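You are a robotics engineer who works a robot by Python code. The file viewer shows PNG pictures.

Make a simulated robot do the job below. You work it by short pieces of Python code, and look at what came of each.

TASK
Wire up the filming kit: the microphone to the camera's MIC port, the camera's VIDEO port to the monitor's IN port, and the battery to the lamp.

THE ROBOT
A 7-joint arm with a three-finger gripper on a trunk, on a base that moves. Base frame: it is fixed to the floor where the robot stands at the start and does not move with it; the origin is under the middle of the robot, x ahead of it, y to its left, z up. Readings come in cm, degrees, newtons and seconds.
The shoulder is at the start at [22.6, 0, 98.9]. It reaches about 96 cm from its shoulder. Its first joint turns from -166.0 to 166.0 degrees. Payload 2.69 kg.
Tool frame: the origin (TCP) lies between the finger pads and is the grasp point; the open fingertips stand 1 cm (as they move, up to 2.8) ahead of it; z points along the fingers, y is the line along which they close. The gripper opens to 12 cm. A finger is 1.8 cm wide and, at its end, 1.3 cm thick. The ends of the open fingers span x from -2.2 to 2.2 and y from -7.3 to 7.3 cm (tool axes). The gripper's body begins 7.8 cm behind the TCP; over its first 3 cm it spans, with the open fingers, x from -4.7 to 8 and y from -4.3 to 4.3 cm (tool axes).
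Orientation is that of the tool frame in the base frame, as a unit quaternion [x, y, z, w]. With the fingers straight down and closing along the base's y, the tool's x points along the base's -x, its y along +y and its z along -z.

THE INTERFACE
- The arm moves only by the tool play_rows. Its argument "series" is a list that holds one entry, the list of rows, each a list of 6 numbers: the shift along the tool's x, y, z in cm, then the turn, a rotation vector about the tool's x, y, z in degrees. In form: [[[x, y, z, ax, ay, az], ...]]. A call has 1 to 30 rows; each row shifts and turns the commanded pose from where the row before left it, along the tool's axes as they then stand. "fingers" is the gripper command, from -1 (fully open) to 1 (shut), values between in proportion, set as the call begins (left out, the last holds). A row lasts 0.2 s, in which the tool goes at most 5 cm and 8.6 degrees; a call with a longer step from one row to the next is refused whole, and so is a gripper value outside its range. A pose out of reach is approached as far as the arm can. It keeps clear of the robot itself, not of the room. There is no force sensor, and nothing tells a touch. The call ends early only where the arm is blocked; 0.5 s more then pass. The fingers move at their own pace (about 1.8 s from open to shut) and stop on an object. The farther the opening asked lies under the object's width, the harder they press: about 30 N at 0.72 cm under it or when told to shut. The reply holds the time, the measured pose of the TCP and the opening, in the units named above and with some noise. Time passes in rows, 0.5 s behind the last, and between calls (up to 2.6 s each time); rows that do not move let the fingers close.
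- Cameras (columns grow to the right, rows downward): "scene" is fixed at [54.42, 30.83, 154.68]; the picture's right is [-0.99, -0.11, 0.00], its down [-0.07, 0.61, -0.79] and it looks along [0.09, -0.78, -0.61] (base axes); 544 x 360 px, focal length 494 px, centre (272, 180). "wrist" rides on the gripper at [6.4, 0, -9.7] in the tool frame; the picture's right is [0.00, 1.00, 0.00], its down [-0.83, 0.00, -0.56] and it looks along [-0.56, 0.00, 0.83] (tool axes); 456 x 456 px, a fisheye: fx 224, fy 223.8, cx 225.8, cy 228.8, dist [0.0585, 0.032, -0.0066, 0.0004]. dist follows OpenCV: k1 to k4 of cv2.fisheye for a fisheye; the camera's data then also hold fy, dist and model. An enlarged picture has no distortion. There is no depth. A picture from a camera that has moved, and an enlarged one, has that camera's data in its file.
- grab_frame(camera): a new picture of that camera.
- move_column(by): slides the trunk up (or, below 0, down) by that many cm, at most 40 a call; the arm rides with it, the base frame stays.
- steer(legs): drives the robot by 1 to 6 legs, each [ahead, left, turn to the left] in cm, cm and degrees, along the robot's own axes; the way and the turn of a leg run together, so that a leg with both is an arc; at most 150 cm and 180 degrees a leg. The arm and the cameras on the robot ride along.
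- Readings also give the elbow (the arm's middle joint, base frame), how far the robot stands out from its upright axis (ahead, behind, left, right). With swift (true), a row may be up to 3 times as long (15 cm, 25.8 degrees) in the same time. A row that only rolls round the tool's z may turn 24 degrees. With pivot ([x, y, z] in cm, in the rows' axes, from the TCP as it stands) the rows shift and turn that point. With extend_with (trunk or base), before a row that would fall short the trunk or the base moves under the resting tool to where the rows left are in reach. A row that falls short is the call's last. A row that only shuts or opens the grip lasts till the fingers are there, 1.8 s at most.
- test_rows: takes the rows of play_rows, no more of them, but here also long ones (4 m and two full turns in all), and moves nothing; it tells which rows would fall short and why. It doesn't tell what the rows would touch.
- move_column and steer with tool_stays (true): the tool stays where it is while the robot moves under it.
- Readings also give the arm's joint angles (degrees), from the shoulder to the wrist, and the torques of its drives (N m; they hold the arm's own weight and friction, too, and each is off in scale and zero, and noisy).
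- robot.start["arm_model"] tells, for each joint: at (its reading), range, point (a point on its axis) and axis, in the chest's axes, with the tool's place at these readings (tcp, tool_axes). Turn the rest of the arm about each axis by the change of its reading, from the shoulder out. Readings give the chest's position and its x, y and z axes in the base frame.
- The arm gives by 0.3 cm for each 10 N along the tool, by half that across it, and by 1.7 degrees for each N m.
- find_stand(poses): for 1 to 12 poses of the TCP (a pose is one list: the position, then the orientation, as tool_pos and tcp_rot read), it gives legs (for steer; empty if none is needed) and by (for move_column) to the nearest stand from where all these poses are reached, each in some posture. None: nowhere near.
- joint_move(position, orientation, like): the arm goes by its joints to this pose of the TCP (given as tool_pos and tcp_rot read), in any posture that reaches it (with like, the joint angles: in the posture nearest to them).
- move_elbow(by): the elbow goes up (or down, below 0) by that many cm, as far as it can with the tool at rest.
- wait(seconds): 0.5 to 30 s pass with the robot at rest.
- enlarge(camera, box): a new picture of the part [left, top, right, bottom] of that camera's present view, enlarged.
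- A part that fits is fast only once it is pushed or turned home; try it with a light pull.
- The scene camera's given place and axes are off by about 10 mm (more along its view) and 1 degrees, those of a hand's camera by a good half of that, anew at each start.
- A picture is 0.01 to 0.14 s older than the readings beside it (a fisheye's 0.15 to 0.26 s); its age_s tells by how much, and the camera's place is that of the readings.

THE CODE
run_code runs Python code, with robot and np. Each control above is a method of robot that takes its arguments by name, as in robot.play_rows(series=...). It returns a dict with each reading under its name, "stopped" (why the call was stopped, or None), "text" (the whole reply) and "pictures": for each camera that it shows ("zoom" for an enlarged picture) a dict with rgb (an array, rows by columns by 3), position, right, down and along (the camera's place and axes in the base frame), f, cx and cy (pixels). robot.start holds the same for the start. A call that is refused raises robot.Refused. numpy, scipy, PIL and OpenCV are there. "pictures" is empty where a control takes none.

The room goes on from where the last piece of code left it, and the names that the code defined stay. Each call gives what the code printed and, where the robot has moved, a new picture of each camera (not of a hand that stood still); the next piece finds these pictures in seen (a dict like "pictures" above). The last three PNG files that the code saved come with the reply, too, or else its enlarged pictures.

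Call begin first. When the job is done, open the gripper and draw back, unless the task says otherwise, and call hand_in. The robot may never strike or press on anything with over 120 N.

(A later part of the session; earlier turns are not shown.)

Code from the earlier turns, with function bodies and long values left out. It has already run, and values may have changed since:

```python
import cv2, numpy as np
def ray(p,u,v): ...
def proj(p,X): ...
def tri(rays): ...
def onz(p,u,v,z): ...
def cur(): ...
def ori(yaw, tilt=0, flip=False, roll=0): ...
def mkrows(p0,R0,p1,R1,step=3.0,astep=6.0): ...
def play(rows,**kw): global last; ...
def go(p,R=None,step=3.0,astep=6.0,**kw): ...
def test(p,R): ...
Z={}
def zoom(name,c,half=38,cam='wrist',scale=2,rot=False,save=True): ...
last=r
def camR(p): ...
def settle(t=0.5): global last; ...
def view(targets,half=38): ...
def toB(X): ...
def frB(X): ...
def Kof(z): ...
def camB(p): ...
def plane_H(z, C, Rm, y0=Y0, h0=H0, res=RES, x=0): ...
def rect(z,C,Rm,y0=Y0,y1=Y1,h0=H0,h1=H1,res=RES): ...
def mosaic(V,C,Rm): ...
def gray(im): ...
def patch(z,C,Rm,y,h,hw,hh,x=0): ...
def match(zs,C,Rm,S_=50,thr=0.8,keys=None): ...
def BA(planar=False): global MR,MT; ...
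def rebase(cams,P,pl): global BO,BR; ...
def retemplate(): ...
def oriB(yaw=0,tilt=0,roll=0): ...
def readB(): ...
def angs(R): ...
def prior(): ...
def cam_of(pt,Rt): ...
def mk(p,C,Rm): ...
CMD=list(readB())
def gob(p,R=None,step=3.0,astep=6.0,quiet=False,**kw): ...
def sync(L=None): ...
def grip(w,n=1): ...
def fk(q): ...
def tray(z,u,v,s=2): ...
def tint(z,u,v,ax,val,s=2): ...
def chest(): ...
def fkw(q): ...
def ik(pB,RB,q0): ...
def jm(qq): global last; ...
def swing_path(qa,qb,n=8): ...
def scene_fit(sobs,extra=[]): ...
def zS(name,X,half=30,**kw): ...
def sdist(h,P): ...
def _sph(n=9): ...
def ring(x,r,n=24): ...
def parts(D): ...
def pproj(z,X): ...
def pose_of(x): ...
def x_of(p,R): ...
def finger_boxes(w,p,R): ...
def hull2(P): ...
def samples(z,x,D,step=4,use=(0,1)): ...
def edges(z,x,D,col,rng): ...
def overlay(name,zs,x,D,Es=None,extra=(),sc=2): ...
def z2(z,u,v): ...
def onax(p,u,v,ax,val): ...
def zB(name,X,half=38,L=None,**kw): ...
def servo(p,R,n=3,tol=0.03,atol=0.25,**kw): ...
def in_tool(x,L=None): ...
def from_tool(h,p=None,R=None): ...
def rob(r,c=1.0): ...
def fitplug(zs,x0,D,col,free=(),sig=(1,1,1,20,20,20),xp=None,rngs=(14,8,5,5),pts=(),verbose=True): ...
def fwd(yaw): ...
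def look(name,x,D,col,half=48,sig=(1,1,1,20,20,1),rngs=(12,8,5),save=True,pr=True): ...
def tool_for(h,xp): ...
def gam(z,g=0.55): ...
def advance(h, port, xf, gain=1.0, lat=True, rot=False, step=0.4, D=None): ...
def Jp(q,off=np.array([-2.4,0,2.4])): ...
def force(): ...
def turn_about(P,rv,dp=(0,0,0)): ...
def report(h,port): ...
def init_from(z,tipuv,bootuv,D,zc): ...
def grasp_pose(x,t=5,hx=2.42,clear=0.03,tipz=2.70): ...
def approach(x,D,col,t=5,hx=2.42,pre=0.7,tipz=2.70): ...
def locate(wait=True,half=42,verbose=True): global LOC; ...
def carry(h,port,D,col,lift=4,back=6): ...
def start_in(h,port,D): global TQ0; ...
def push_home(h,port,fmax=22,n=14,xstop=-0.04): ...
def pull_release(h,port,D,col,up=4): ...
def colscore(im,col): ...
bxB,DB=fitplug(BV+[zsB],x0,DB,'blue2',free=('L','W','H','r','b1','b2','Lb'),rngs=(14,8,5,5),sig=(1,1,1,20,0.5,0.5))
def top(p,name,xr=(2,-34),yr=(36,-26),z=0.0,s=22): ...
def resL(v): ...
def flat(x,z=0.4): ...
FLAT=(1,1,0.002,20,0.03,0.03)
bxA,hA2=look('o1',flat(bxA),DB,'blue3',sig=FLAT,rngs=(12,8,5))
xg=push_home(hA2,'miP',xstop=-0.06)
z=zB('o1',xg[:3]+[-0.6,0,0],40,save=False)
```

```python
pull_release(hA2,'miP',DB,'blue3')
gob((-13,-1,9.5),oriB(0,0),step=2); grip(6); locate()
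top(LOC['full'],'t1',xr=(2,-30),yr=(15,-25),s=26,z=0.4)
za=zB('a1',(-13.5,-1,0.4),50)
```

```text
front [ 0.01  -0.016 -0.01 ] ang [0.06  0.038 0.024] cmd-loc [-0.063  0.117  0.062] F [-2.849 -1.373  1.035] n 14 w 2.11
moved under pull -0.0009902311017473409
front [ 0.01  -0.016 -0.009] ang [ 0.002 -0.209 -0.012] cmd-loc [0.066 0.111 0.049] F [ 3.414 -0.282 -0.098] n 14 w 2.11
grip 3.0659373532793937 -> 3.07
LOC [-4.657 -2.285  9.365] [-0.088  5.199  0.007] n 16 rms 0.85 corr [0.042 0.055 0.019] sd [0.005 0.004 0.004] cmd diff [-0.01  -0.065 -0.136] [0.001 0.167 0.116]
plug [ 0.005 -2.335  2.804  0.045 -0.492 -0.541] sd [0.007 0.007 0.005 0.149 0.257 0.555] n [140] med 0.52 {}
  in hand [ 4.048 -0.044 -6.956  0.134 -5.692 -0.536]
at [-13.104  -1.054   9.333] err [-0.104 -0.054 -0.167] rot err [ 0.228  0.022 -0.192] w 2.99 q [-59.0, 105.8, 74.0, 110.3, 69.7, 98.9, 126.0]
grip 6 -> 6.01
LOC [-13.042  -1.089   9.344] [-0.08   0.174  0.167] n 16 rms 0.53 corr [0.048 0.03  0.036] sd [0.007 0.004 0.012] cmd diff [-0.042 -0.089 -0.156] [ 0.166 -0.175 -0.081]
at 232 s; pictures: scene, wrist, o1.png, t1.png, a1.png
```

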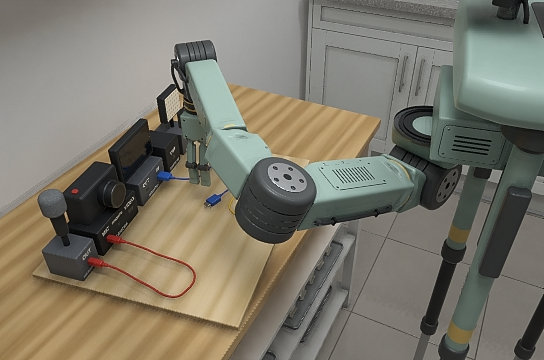

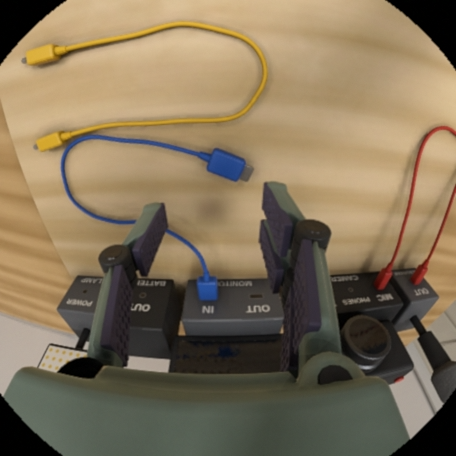

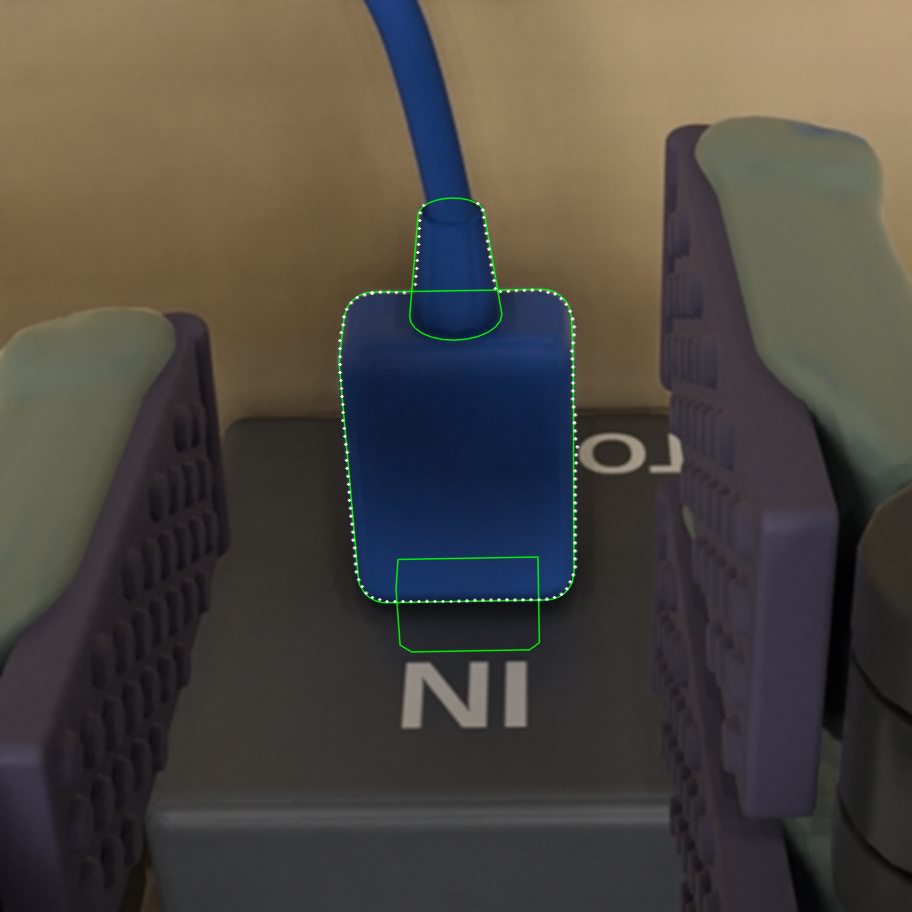

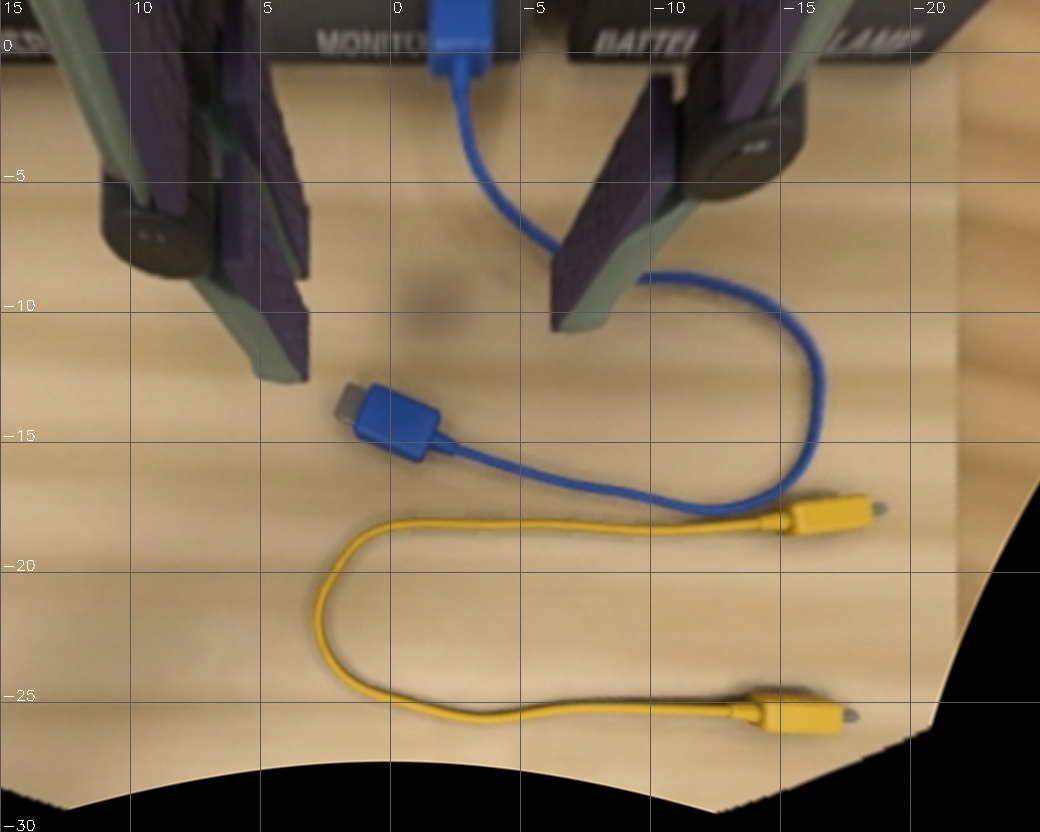

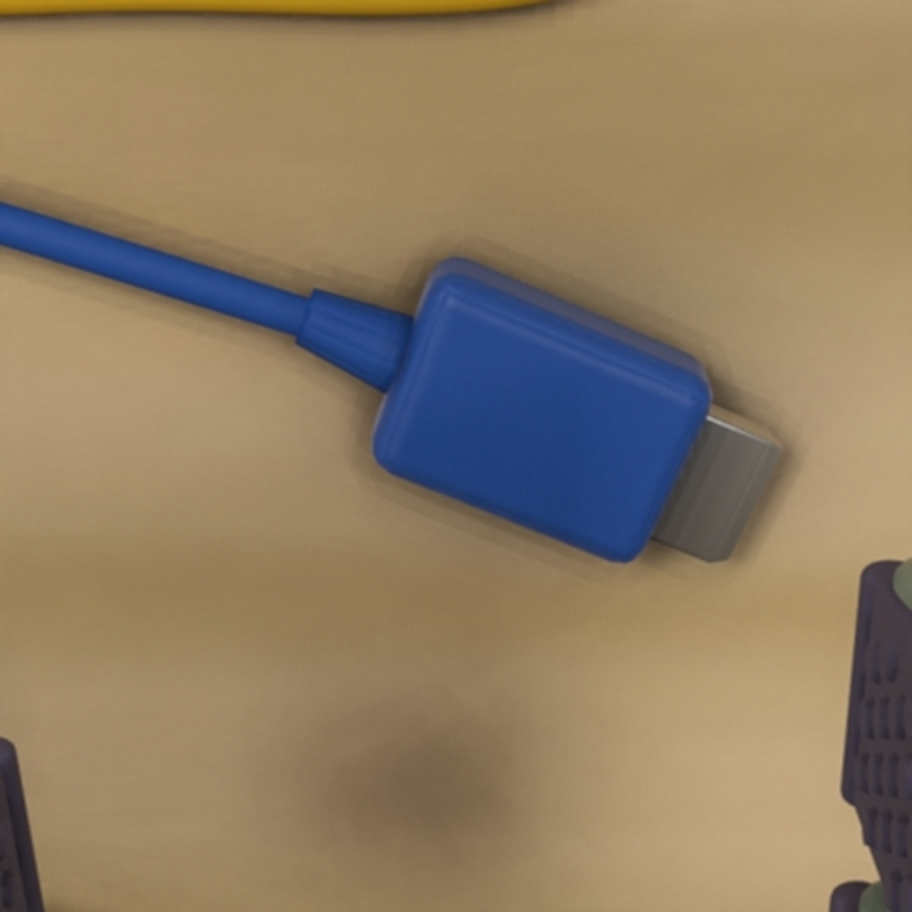

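```python
x0=init_from(za,(752,505),(307,317),DB,0.4)
bxB,_=fitplug([za],x0,DB,'blue2',sig=FLAT)
gp,gR=grasp_pose(bxB,t=0,hx=1.9,clear=0.55,tipz=2.76)
gob(gp+[0,0,4],gR,step=2,quiet=True); grip(2.8)
gob(gp+[0,0,1.2],gR,step=1,quiet=True); locate()
bxB,h=look('o1',bxB,DB,'blue3',sig=FLAT,save=False)
assert abs(h[1])<0.25
gob(CMD[0]+gp-LOC['p'],step=0.5,quiet=True); locate()
grip(1.7)
gob(CMD[0]+[0,0,0.15],quiet=True)
gob(CMD[0]+[2.0,2.0,0],oriB(bxB[3]+4,0),step=0.7,quiet=True)
gob(CMD[0]+[0,0,-0.15],quiet=True)
grip(3.0)
gob(CMD[0]+[0,0,3],step=1,quiet=True); locate()
x0=flat(from_tool(np.r_[1.9,0,-6,0,0,0])); 
bxB,h=look('o1',x0,DB,'blue3',sig=FLAT,rngs=(24,14,8,5))
```

```text
plug [-13.691   1.148   0.4    66.922  -0.003   0.001] sd [0.005 0.004 0.002 0.109 0.03  0.03 ] n [132] med 0.21 {}
grip 2.8 -> 2.84
LOC [-14.354  -0.652   4.249] [67.247  0.018  0.135] n 7 rms 0.85 corr [-0.031 -0.05   0.036] sd [0.017 0.007 0.022] cmd diff [ 0.082 -0.052 -0.061] [0.069 0.117 0.326]
plug [-13.698   1.161   0.4    66.577  -0.006  -0.003] sd [0.004 0.003 0.002 0.099 0.03  0.03 ] n [177] med 0.75 {}
  in hand [ 1.925  0.088 -3.85  -0.671 -0.023 -0.138]
LOC [-14.464  -0.71    3.097] [67.317  0.065  0.123] n 6 rms 0.44 corr [-0.013 -0.007 -0.072] sd [0.017 0.008 0.022] cmd diff [ 0.053 -0.163 -0.073] [0.108 0.088 0.396]
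grip 1.7 -> 2.12
grip 3.0 -> 2.97
LOC [-12.517   1.259   6.078] [70.484 -0.059  0.115] n 9 rms 0.85 corr [ 0.006 -0.05  -0.039] sd [0.007 0.004 0.013] cmd diff [ 0.001 -0.193 -0.093] [-0.017  0.128 -0.092]
plug [-11.837   3.285   0.4    69.599  -0.003  -0.   ] sd [0.004 0.003 0.002 0.115 0.03  0.03 ] n [161] med 0.42 {}
  in hand [ 2.142  0.025 -5.676 -0.885  0.058 -0.114]
at 244 s; pictures: scene, wrist, o1.png
```

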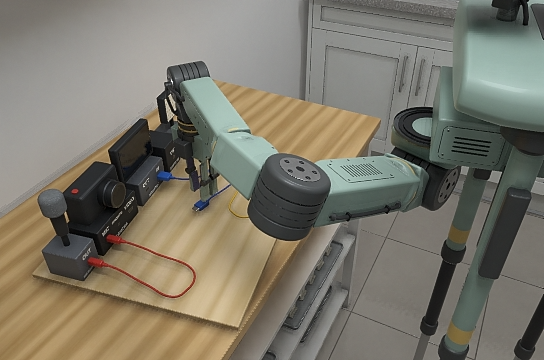

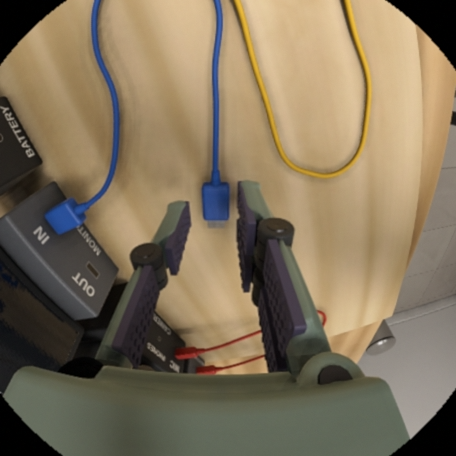

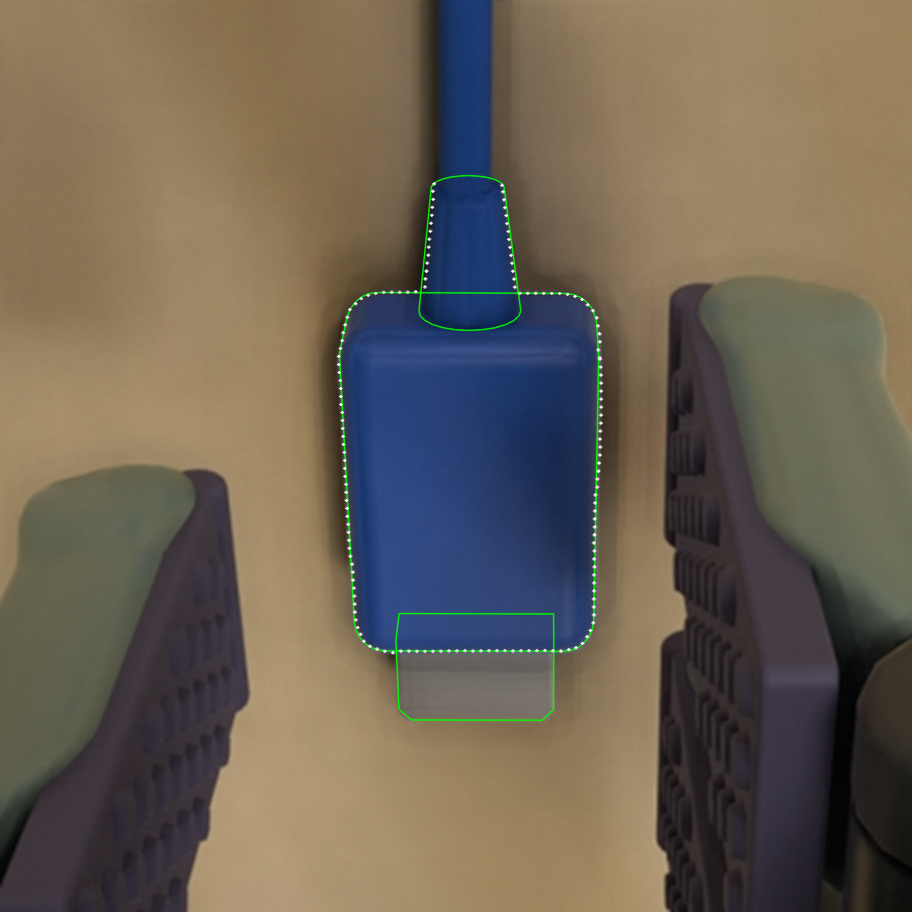

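```python
bxB,h=approach(flat(bxB),DB,'blue3',t=7,hx=2.95,pre=0.7,tipz=2.76)
```

```text
grip 2.7659373532793934 -> 2.78
plug [-11.834   3.277   0.399  69.786  -0.009   0.   ] sd [0.004 0.004 0.002 0.101 0.03  0.03 ] n [161] med 0.48 {}
  in hand [ 2.824  0.073 -4.528  0.265 -6.974  0.012]
servo [-12.98    0.259   4.317] [69.982  6.939 -0.006] err [-0.015  0.052 -0.021] [-0.06   0.016  0.196] n 9 cmd-loc [-0.027  0.003  0.037]
plug [-11.836   3.288   0.399  69.786  -0.018   0.001] sd [0.004 0.004 0.002 0.098 0.03  0.03 ] n [163] med 0.5 {}
  in hand [ 2.74  -0.037 -4.28  -0.197 -6.956 -0.017]
plug [-11.833   3.296   0.398  69.815  -0.03    0.001] sd [0.004 0.004 0.002 0.093 0.03  0.03 ] n [170] med 0.53 {}
  in hand [ 3.047 -0.026 -3.191 -0.175 -6.958 -0.064]
LOC [-13.04    0.219   2.834] [69.956  6.914 -0.009] n 8 rms 0.92 corr [ 0.021 -0.006  0.035] sd [0.015 0.005 0.016] cmd diff [-0.107 -0.126 -0.03 ] [-0.143  0.063  0.342]
want [-12.962   0.225   2.838]
plug [-11.843   3.298   0.397  69.741  -0.043   0.001] sd [0.004 0.004 0.002 0.089 0.03  0.03 ] n [171] med 0.49 {}
  in hand [ 2.986 -0.068 -2.817 -0.217 -6.957 -0.016]
at 251 s; pictures: scene, wrist, o1.png
```

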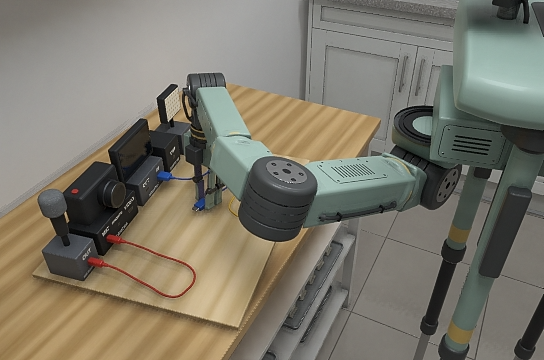

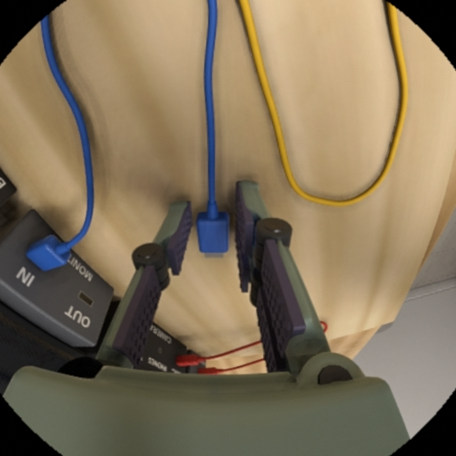

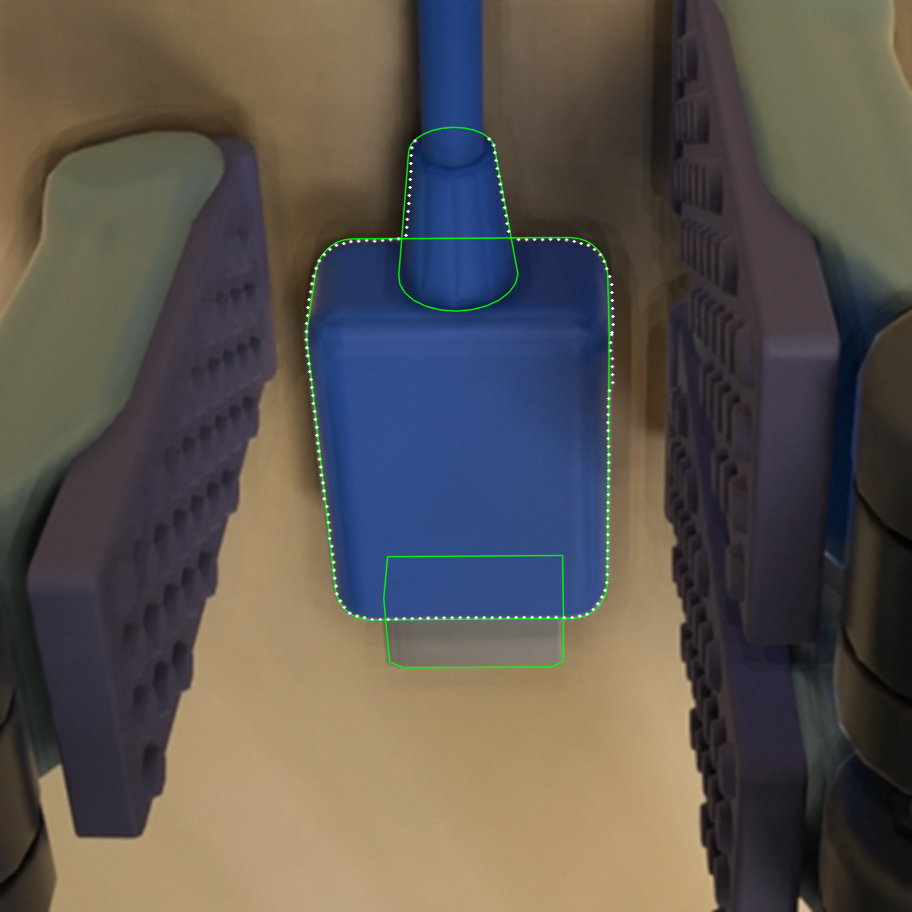

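```python
gob(CMD[0]+[0.05,0,-0.07],quiet=True)
grip(1.3); locate()
x,h=look('o1',flat(bxB),DB,'blue3',save=False)
bxB,hB2=look('o1',flat(bxB),DB,'blue3',sig=FLAT,rngs=(12,8,5))
gob(CMD[0]+[0,0,2],step=1,quiet=True); locate()
x,h=look('o2',from_tool(hB2),DB,'blue3',save=False)
overlay('o2',[gam(Z['o2'])],from_tool(hB2),DB)
```

```text
grip 1.3 -> 2.12
LOC [-12.893   0.266   2.795] [69.965  6.889  0.169] n 7 rms 0.79 corr [-0.025 -0.111 -0.071] sd [0.014 0.005 0.017] cmd diff [-0.011 -0.079  0.001] [-0.104  0.239  0.352]
plug [-11.719   3.47    0.279  69.629   0.622  -0.288] sd [0.01  0.02  0.018 0.098 0.41  0.347] n [158] med 0.41 {}
  in hand [ 3.086 -0.013 -2.907 -0.336 -6.266 -0.497]
plug [-11.774   3.363   0.399  69.751  -0.01    0.   ] sd [0.004 0.004 0.002 0.105 0.03  0.03 ] n [159] med 0.73 {}
  in hand [ 2.982  0.003 -2.774 -0.216 -6.898 -0.195]
LOC [-12.94    0.139   4.787] [69.978  6.918  0.143] n 9 rms 0.87 corr [ 0.019  0.034 -0.003] sd [0.013 0.004 0.016] cmd diff [-0.057 -0.206 -0.007] [-0.086  0.204  0.365]
plug [-11.733   3.388   2.222  69.601   1.293   0.115] sd [0.01  0.018 0.016 0.098 0.385 0.347] n [160] med 0.39 {}
  in hand [ 3.132 -0.027 -2.963 -0.376 -5.624 -0.073]
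at 255 s; pictures: scene, wrist, o1.png, o2.png
```

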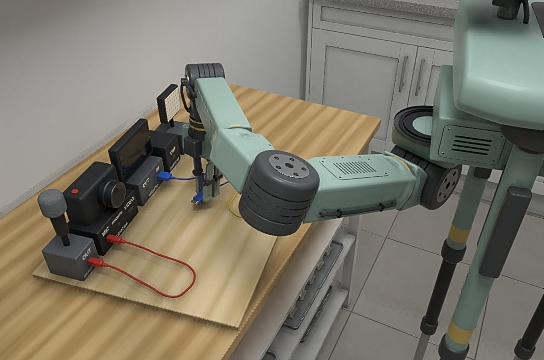

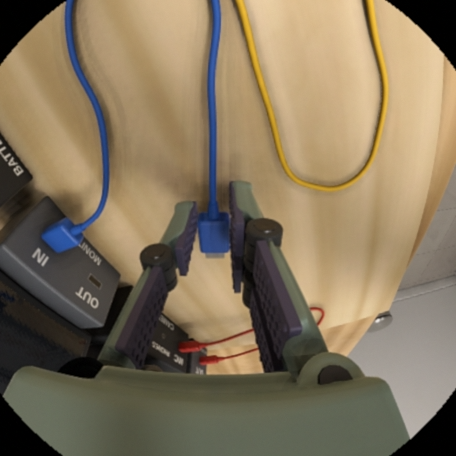

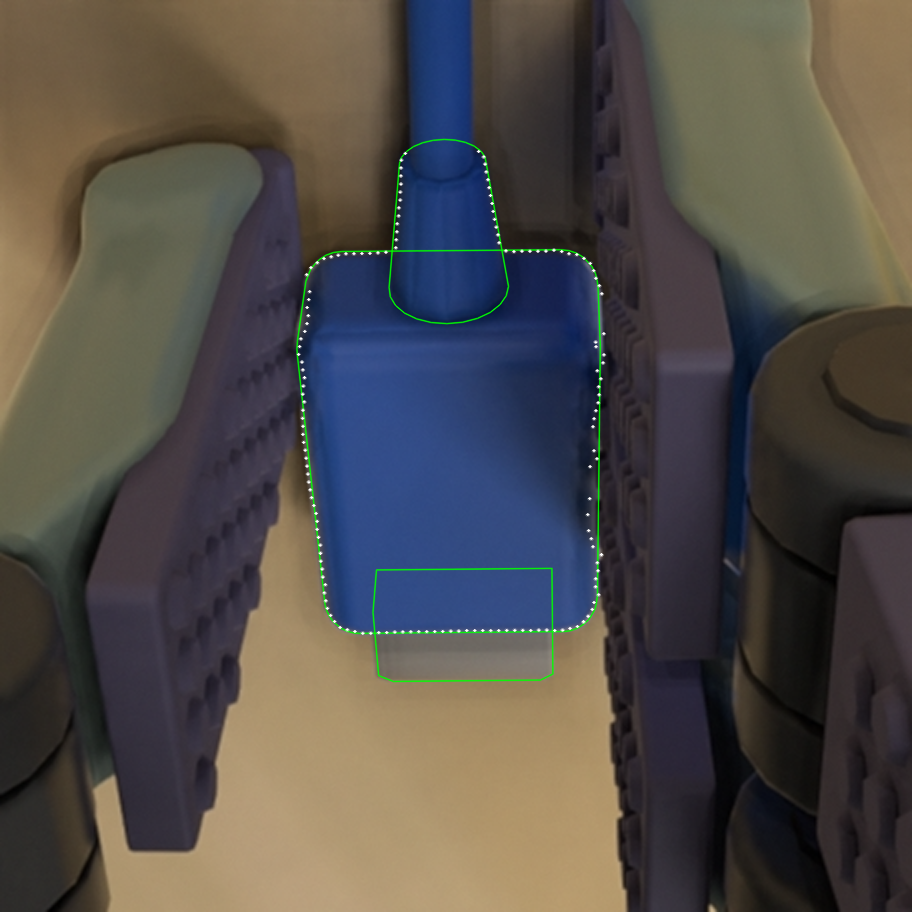

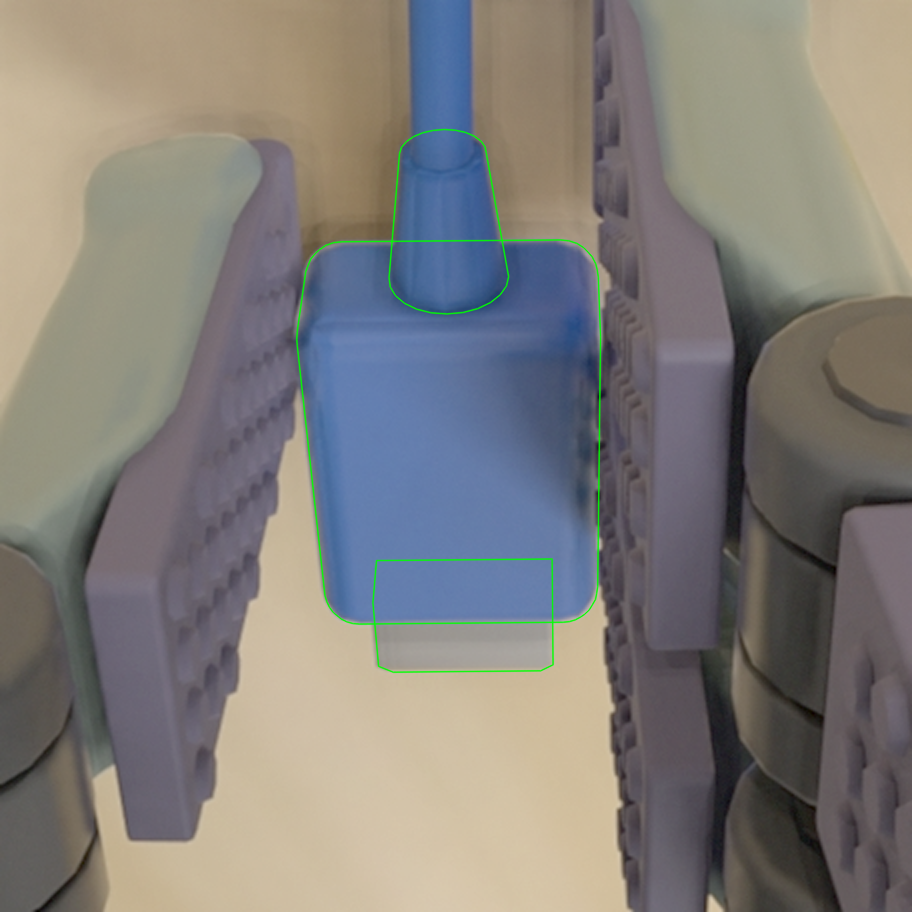

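```python
hB2[5]=0; hB2[3]=-0.1; hB2[1]=0.0
h2=carry(hB2,'viP',DB,'blue3',lift=2,back=6)
```

```text
at [-11.277  10.261   6.153] err [ 0.016 -0.022 -0.041] rot err [0.06  0.224 0.044] w 2.12 q [-72.0, 98.5, 74.4, 110.7, 80.7, 96.2, 140.1]
at [-5.617 10.264  5.153] err [-0.024 -0.019 -0.041] rot err [-0.021 -0.129  0.039] w 2.12 q [-64.8, 98.4, 77.8, 100.5, 83.7, 94.8, 143.7]
LOC [-5.653 10.295  5.112] [0.361 7.091 0.111] n 13 rms 0.7 corr [0.022 0.056 0.016] sd [0.003 0.002 0.005] cmd diff [-0.06   0.012 -0.082] [ 0.124 -0.192  0.261]
plug [-2.334 10.32   2.722  0.113  0.155 -0.443] sd [0.006 0.005 0.005 0.111 0.096 0.373] n [169] med 0.71 {}
  in hand [ 2.999 -0.001 -2.782 -0.249 -6.935 -0.585]
  was     [ 2.982  0.    -2.774 -0.1   -6.898  0.   ]
at 261 s; pictures: scene, wrist, o1.png, s1.png
```

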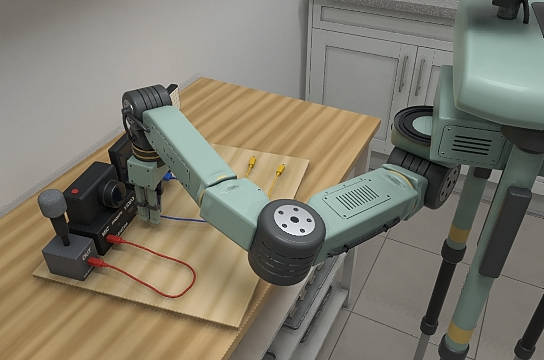

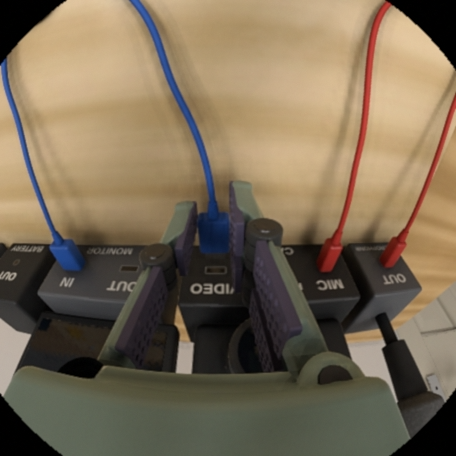

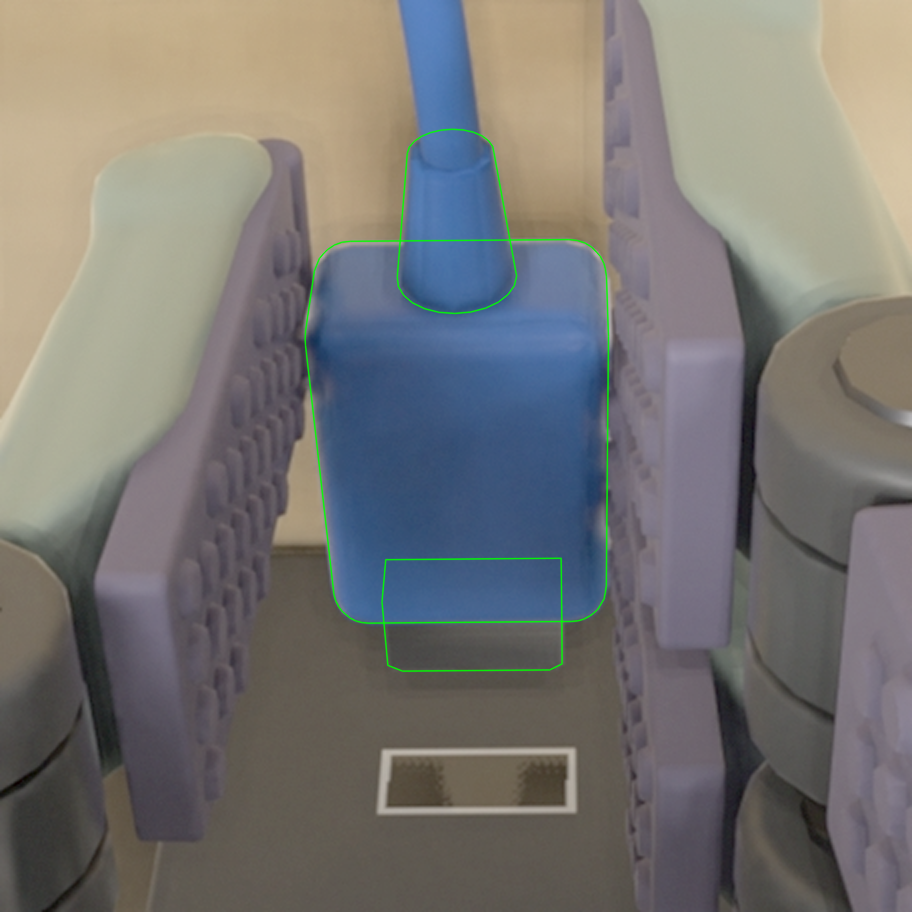

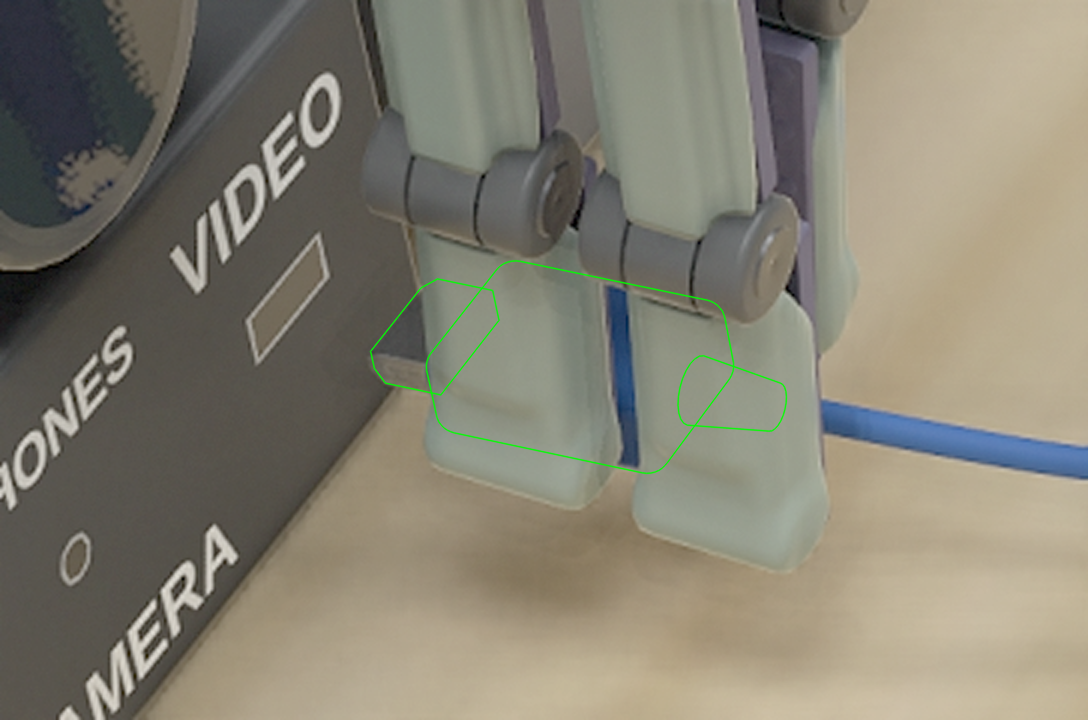

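```python
xg=start_in(hB2,'viP',DB)
z=zB('o1',xg[:3]+[0.0,0,0],34,save=False); overlay('o1',[gam(z)],xg,DB)
zS('s1',xg[:3]+[0,1,5],30)
print('knuckle front',LOC['p']+LOC['R'].apply([-2.4,2.3,-1.8]))
```

```text
front [-1.856 -0.119 -0.002] tip [-0.956 -0.123 -0.007] ang [-0.231 -0.319 -0.051] cmd-loc [0.002 0.092 0.066] [-0.074 -0.127 -0.03 ] n 13 tq [2.16, 15.87, -8.83, 0.3, 0.08, -0.16, 0.28]
front [-1.572 -0.032 -0.01 ] tip [-0.672 -0.036 -0.015] ang [-0.236 -0.338 -0.055] cmd-loc [-0.026  0.103  0.078] [-0.07  -0.146 -0.025] n 13 tq [2.61, 16.03, -9.26, -0.49, 0.05, -0.14, 0.34]
front [-1.372  0.025 -0.019] tip [-0.472  0.021 -0.024] ang [-0.211 -0.297 -0.041] cmd-loc [-0.003  0.073  0.1  ] [-0.084 -0.105 -0.05 ] n 13 tq [1.92, 16.29, -8.74, 0.12, 0.07, -0.12, 0.33]
front [-1.155 -0.01  -0.018] tip [-0.255 -0.014 -0.022] ang [-0.231 -0.235 -0.049] cmd-loc [0.055 0.093 0.117] [-0.075 -0.043 -0.03 ] n 12 tq [2.35, 16.21, -9.17, 0.17, 0.09, -0.22, 0.32]
front [-0.811 -0.005  0.008] tip [ 0.089 -0.009  0.002] ang [-0.264 -0.339 -0.056] cmd-loc [0.061 0.093 0.096] [-0.07  -0.147  0.003] n 12 tq [2.22, 17.07, -9.71, -0.21, 0.49, -0.58, 0.28]
   F [1.941 0.398 1.44 ]
front [-0.64  -0.007  0.008] tip [ 0.26  -0.011 -0.   ] ang [-0.263 -0.549 -0.066] cmd-loc [0.142 0.097 0.083] [-0.06  -0.357  0.002] n 12 tq [2.72, 16.82, -9.65, -1.0, 1.13, -1.3, 0.29]
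   F [5.973 0.829 0.131]
knuckle front [-1.717 12.591  7.285]
at 267 s; pictures: scene, wrist, o1.png, s1.png
```

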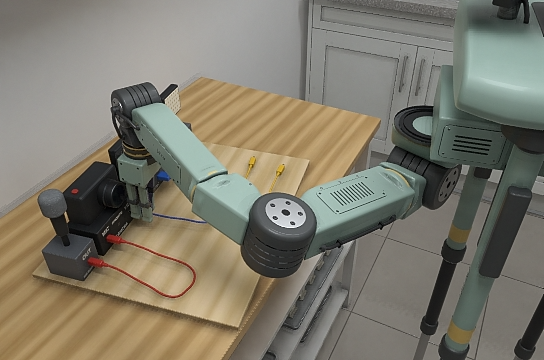

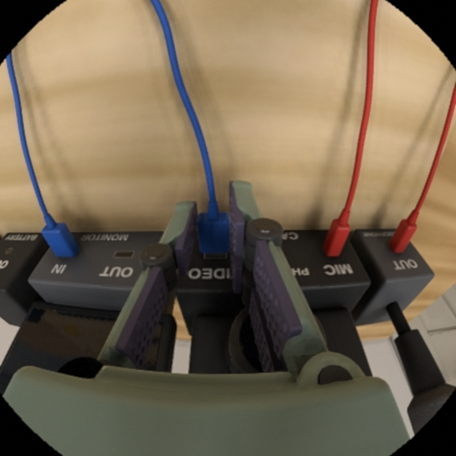

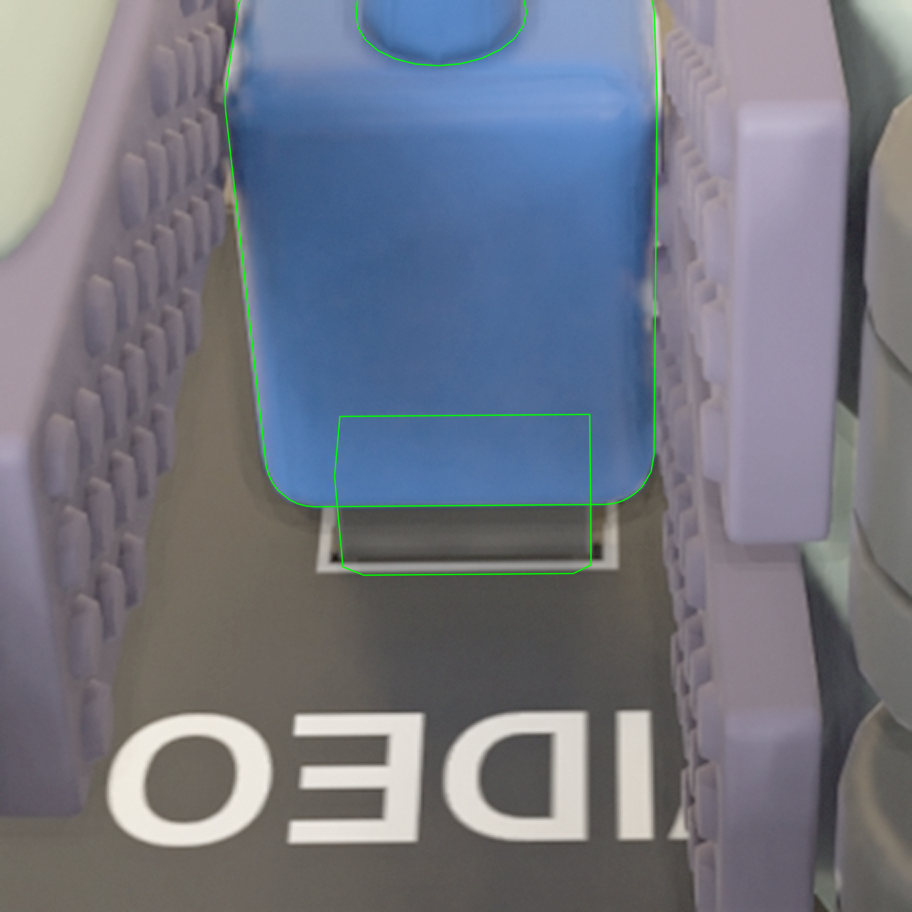

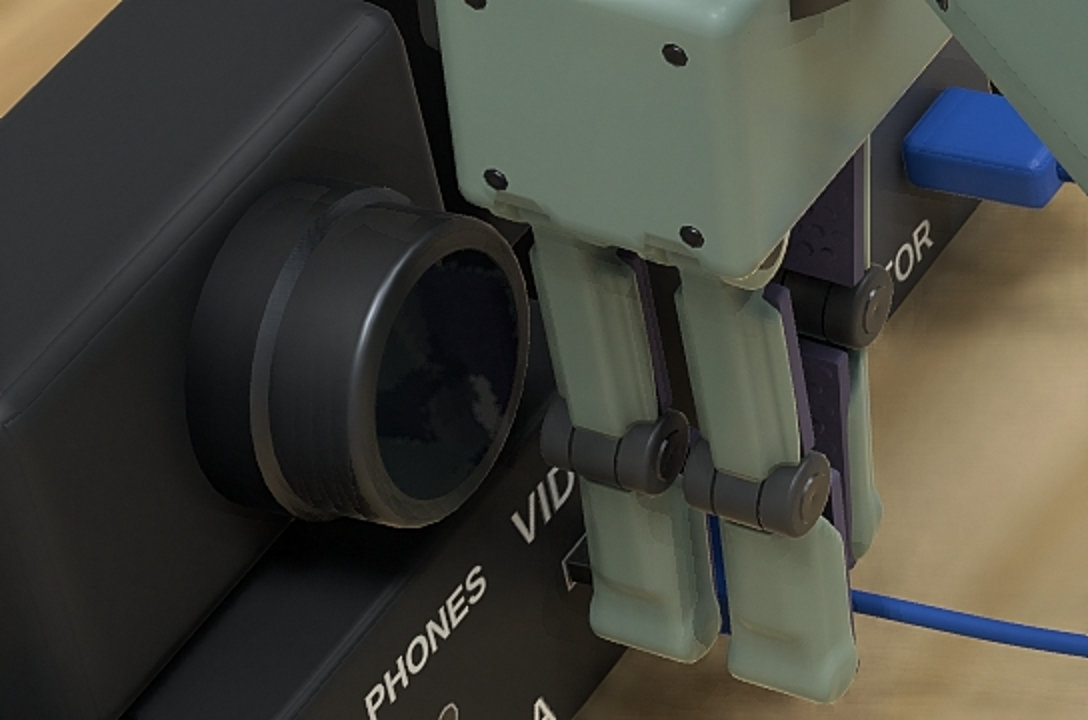

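```python
xg=push_home(hB2,'viP',xstop=-0.06)
z=zB('o1',xg[:3]+[-0.6,0,0],40,save=False); overlay('o1',[gam(z)],xg,DB)
zS('s1',xg[:3]+[0,1,4],24)
print('knuckle front',LOC['p']+LOC['R'].apply([-2.4,2.3,-1.8]))
```

```text
front [-0.533 -0.001  0.   ] ang [-0.284  0.006 -0.229] cmd-loc [0.24  0.083 0.097] F [8.51 0.11 0.89] n 12 w 2.12
front [-0.438  0.019  0.002] ang [-0.347 -0.097 -0.274] cmd-loc [0.341 0.058 0.089] F [11.922  0.785 -0.078] n 12 w 2.12
front [-0.208  0.004  0.002] ang [-0.202 -0.276  0.001] cmd-loc [0.303 0.093 0.079] F [10.332 -0.761 -0.268] n 11 w 2.12
front [-0.067  0.014  0.002] ang [-0.302 -0.298 -0.059] cmd-loc [0.281 0.074 0.078] F [9.3   0.553 0.34 ] n 10 w 2.12
front [-0.034  0.017  0.004] ang [-0.296 -0.503 -0.061] cmd-loc [0.36  0.071 0.064] F [10.407  0.4    1.973] n 10 w 2.12
front [0.002 0.021 0.002] ang [-0.334 -0.107 -0.238] cmd-loc [0.444 0.058 0.066] F [13.771  0.876  0.871] n 9 w 2.12
front [0.006 0.018 0.003] ang [-0.18  -0.376 -0.194] cmd-loc [0.548 0.072 0.05 ] F [18.585  0.239  0.313] n 9 w 2.12
time: 274.2
tool_pos: [90.34, -42.75, 88.95]
tcp_rot: [0.096, 0.994, -0.008, 0.059]
width: 2.12
joint angles: [-61.4, 98.5, 78.7, 94.9, 84.1, 94.7, 146.3]
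joint torques: [4.6, 17.5, -11.9, -2.93, 3.55, -4.75, 0.33]
elbow: [60.36, -19.61, 105.2]
joints allow a turn about the tool's z of: [20.0, -320.0]
trunk travel left (down, up): [-56.7, 4.7]
robot x, y, heading: [12.93, -41.13, -10.2]
stands out: [79.8, 30.6, 36.2, 30.6]
chest position: [25.59, -43.45, 99.09]
chest axes: [[0.9846, -0.1747, 0.0012], [0.1747, 0.9846, 0.0], [-0.0012, 0.0002, 1.0]]
Traceback (most recent call last):
  File "code65", line 2, in <module>
    xg=push_home(hB2,'viP',xstop=-0.06)
  File "code44", line 6, in push_home
    turn_about(xg[:3],rv,[0.2 if xg[0]<-0.25 else 0.12,0,0]); xg,F=report(h,port); hist.append(xg[0])
    ~~~~~~~~~~^^^^^^^^^^^^^^^^^^^^^^^^^^^^^^^^^^^^^^^^^^^^^^
  File "code36", line 5, in turn_about
    gob(CMD[0]+off-dR.apply(off)+np.array(dp),dR*CMD[1],quiet=True,step=0.4)
    ~~~^^^^^^^^^^^^^^^^^^^^^^^^^^^^^^^^^^^^^^^^^^^^^^^^^^^^^^^^^^^^^^^^^^^^^
  File "code16", line 58, in gob
    print(last['text']); raise RuntimeError('move fell short')
                         ^^^^^^^^^^^^^^^^^^^^^^^^^^^^^^^^^^^^^
RuntimeError: move fell short
at 274 s; pictures: scene, wrist, 1643_zoom.png, 1644_zoom.png, 1645_zoom.png
```

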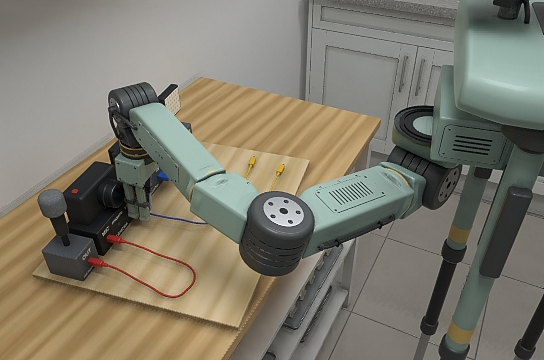

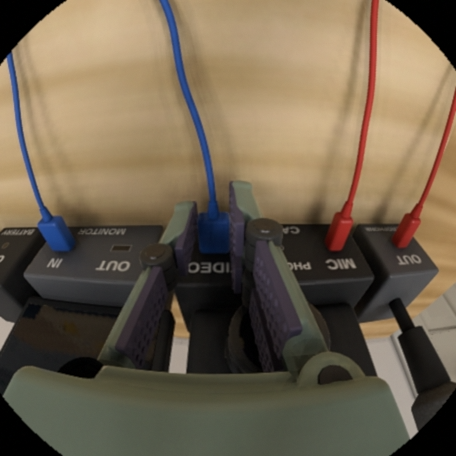

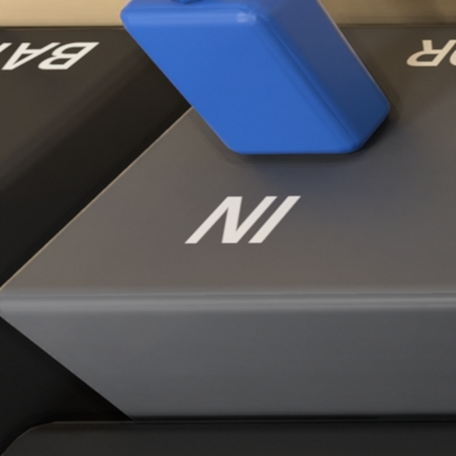

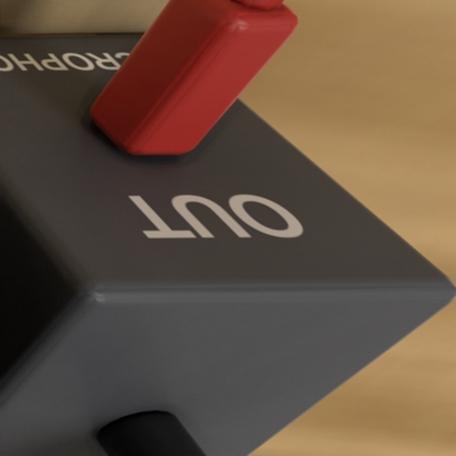

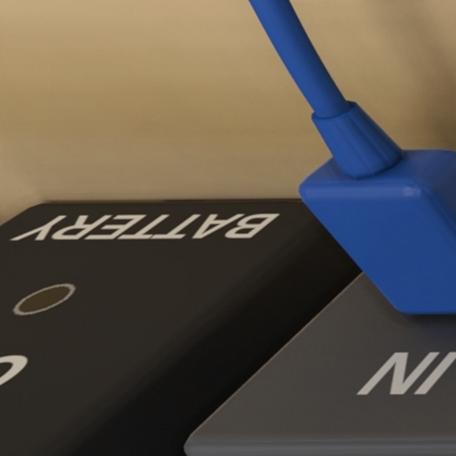

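```python
print(force())
push_home.turned=-1.14
def push_home_fix(): pass
_t=push_home.turned
pull_release(hB2,'viP',DB,'blue3')
```

```text
[22.475  0.995 -0.054]
front [0.008 0.017 0.005] ang [ 0.108 -0.374  0.01 ] cmd-loc [-0.053  0.098  0.096] F [0.289 0.598 1.541] n 9 w 2.12
front [0.006 0.018 0.001] ang [ 0.    -0.032 -0.045] cmd-loc [-0.117  0.088  0.119] F [-3.824  1.878  1.471] n 9 w 2.12
moved under pull 0.0002719712413776776
front [0.006 0.019 0.002] ang [ 0.039 -0.368 -0.034] cmd-loc [0.089 0.09  0.099] F [3.039 1.431 1.018] n 9 w 2.12
grip 3.0659373532793937 -> 3.09
LOC [-5.247 10.369  9.619] [ 0.153  6.546 -0.042] n 12 rms 0.45 corr [-0.005  0.057 -0.032] sd [0.006 0.004 0.005] cmd diff [-0.064 -0.022  0.003] [0.095 0.163 0.315]
plug [ 0.014 10.285  2.799 -0.194 -0.554 -0.382] sd [0.007 0.007 0.005 0.157 0.256 0.565] n [133] med 0.53 {}
  in hand [ 4.448 -0.093 -7.375 -0.35  -7.099 -0.38 ]
at 280 s; pictures: scene, wrist, o1.png
```

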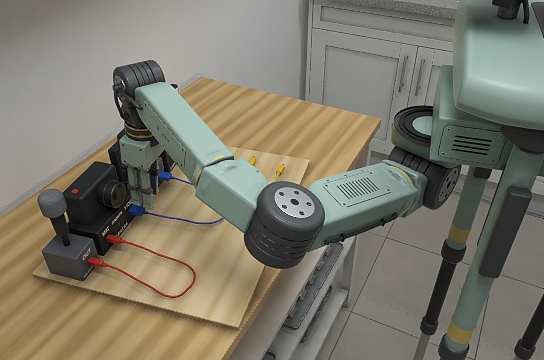

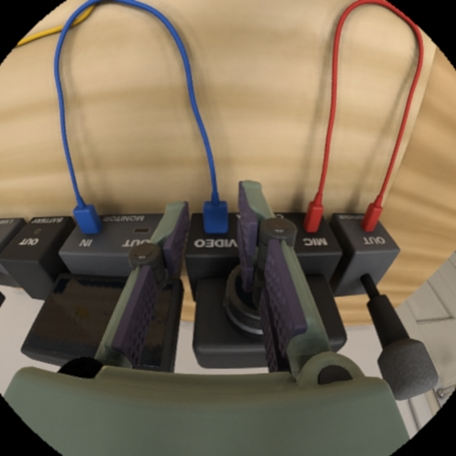

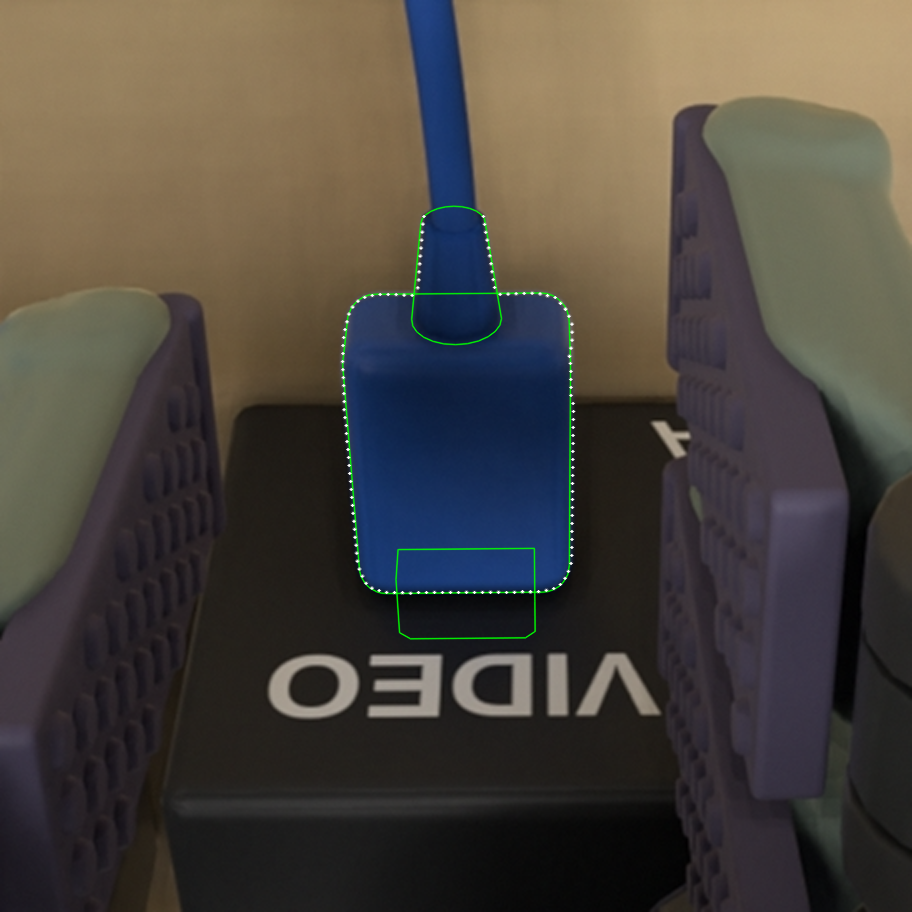

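```python
gob((-12,8,14),oriB(0,3),step=2,quiet=True)
gob((-20,3,20),oriB(0),step=2.5)
grip(2.0)
qa=np.array(last['joint angles']); qb,e,_=ik(np.array((-20,3,20)),oriB(0),np.array([49.5,112,-60,110.4,-57,108,-106.3])); print(qb,e)
path=swing_path(qa,qb)
ok=all(toB(fkw(qq)[0])[2]>19 and toB(fkw(qq)[0])[0]>-36 for qq in path)
assert ok
for qq in path: jm(qq)
CMD[:]=readB(); locate(); sync()
grip(6)
gob((-19,-16.5,9),oriB(0,0),step=2.5); locate()
top(LOC['full'],'t1',xr=(2,-30),yr=(15,-25),s=26,z=0.3)
YV=[zB('a1',(-17.7,-16.8,0.4),46)]; YVB=[zB('a2',(-25.5,-15.8,0.4),42)]
```

```text
at [-20.142   3.057  19.973] err [-0.142  0.057 -0.027] rot err [ 0.011 -0.114  0.047] w 3.09 q [-69.6, 111.0, 58.4, 111.2, 57.4, 109.1, 127.5]
grip 2.0 -> 1.98
[  53.901  110.022  -57.978  111.051  -57.963  109.998 -110.48 ] 5.575315198938784e-05
[-54. 108.  44.  88.  43. 105.  98.] -> [-61.1, 115.0, 51.1, 88.2, 34.9, 99.5, 105.2] [72.79, -57.11, 119.22] None
[-39. 105.  29.  69.  29. 102.  68.] -> [-45.5, 109.4, 38.6, 68.7, 18.6, 99.3, 75.2] [69.47, -58.89, 134.42] None
[-23. 103.  15.  56.  14. 100.  38.] -> [-23.5, 103.3, 14.9, 55.9, 13.9, 100.0, 38.2] [66.89, -53.91, 144.55] None
[ -8. 103.   0.  51.  -0. 100.   9.] -> [-8.1, 102.7, 0.5, 51.1, -0.6, 99.6, 8.4] [66.32, -46.43, 147.81] None
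[  8. 103. -14.  56. -15. 100. -21.] -> [7.2, 102.7, -13.6, 55.9, -15.3, 100.5, -20.9] [67.9, -39.04, 144.33] None
[ 23. 105. -29.  69. -29. 103. -51.] -> [22.4, 104.2, -28.1, 68.7, -30.1, 102.9, -50.4] [70.92, -34.45, 134.1] None
[ 38. 107. -43.  88. -44. 106. -81.] -> [51.3, 121.3, -57.3, 88.2, -27.3, 95.3, -95.9] [73.89, -36.67, 118.99] None
[  54.  110.  -58.  111.  -58.  110. -110.] -> [53.4, 109.1, -57.4, 111.2, -58.5, 110.6, -109.8] [72.54, -46.76, 103.54] None
LOC [-19.966   3.005  19.926] [0.079 0.13  0.15 ] n 11 rms 0.33 corr [ 0.015  0.007 -0.045] sd [0.019 0.011 0.022] cmd diff [ 0.105 -0.056  0.003] [ 0.025 -0.027  0.156]
grip 6 -> 6.02
at [-19.056 -16.559   9.143] err [-0.056 -0.059  0.143] rot err [0.    0.    0.047] w 6.02 q [82.5, 103.6, -71.0, 116.8, -69.1, 100.2, -140.8]
LOC [-19.023 -16.548   9.2  ] [ 0.076  0.135 -0.195] n 16 rms 0.57 corr [-0.01   0.033  0.039] sd [0.012 0.008 0.022] cmd diff [-0.023 -0.048  0.2  ] [-0.195 -0.135  0.076]
at 299 s; pictures: scene, wrist, t1.png, a1.png, a2.png
```

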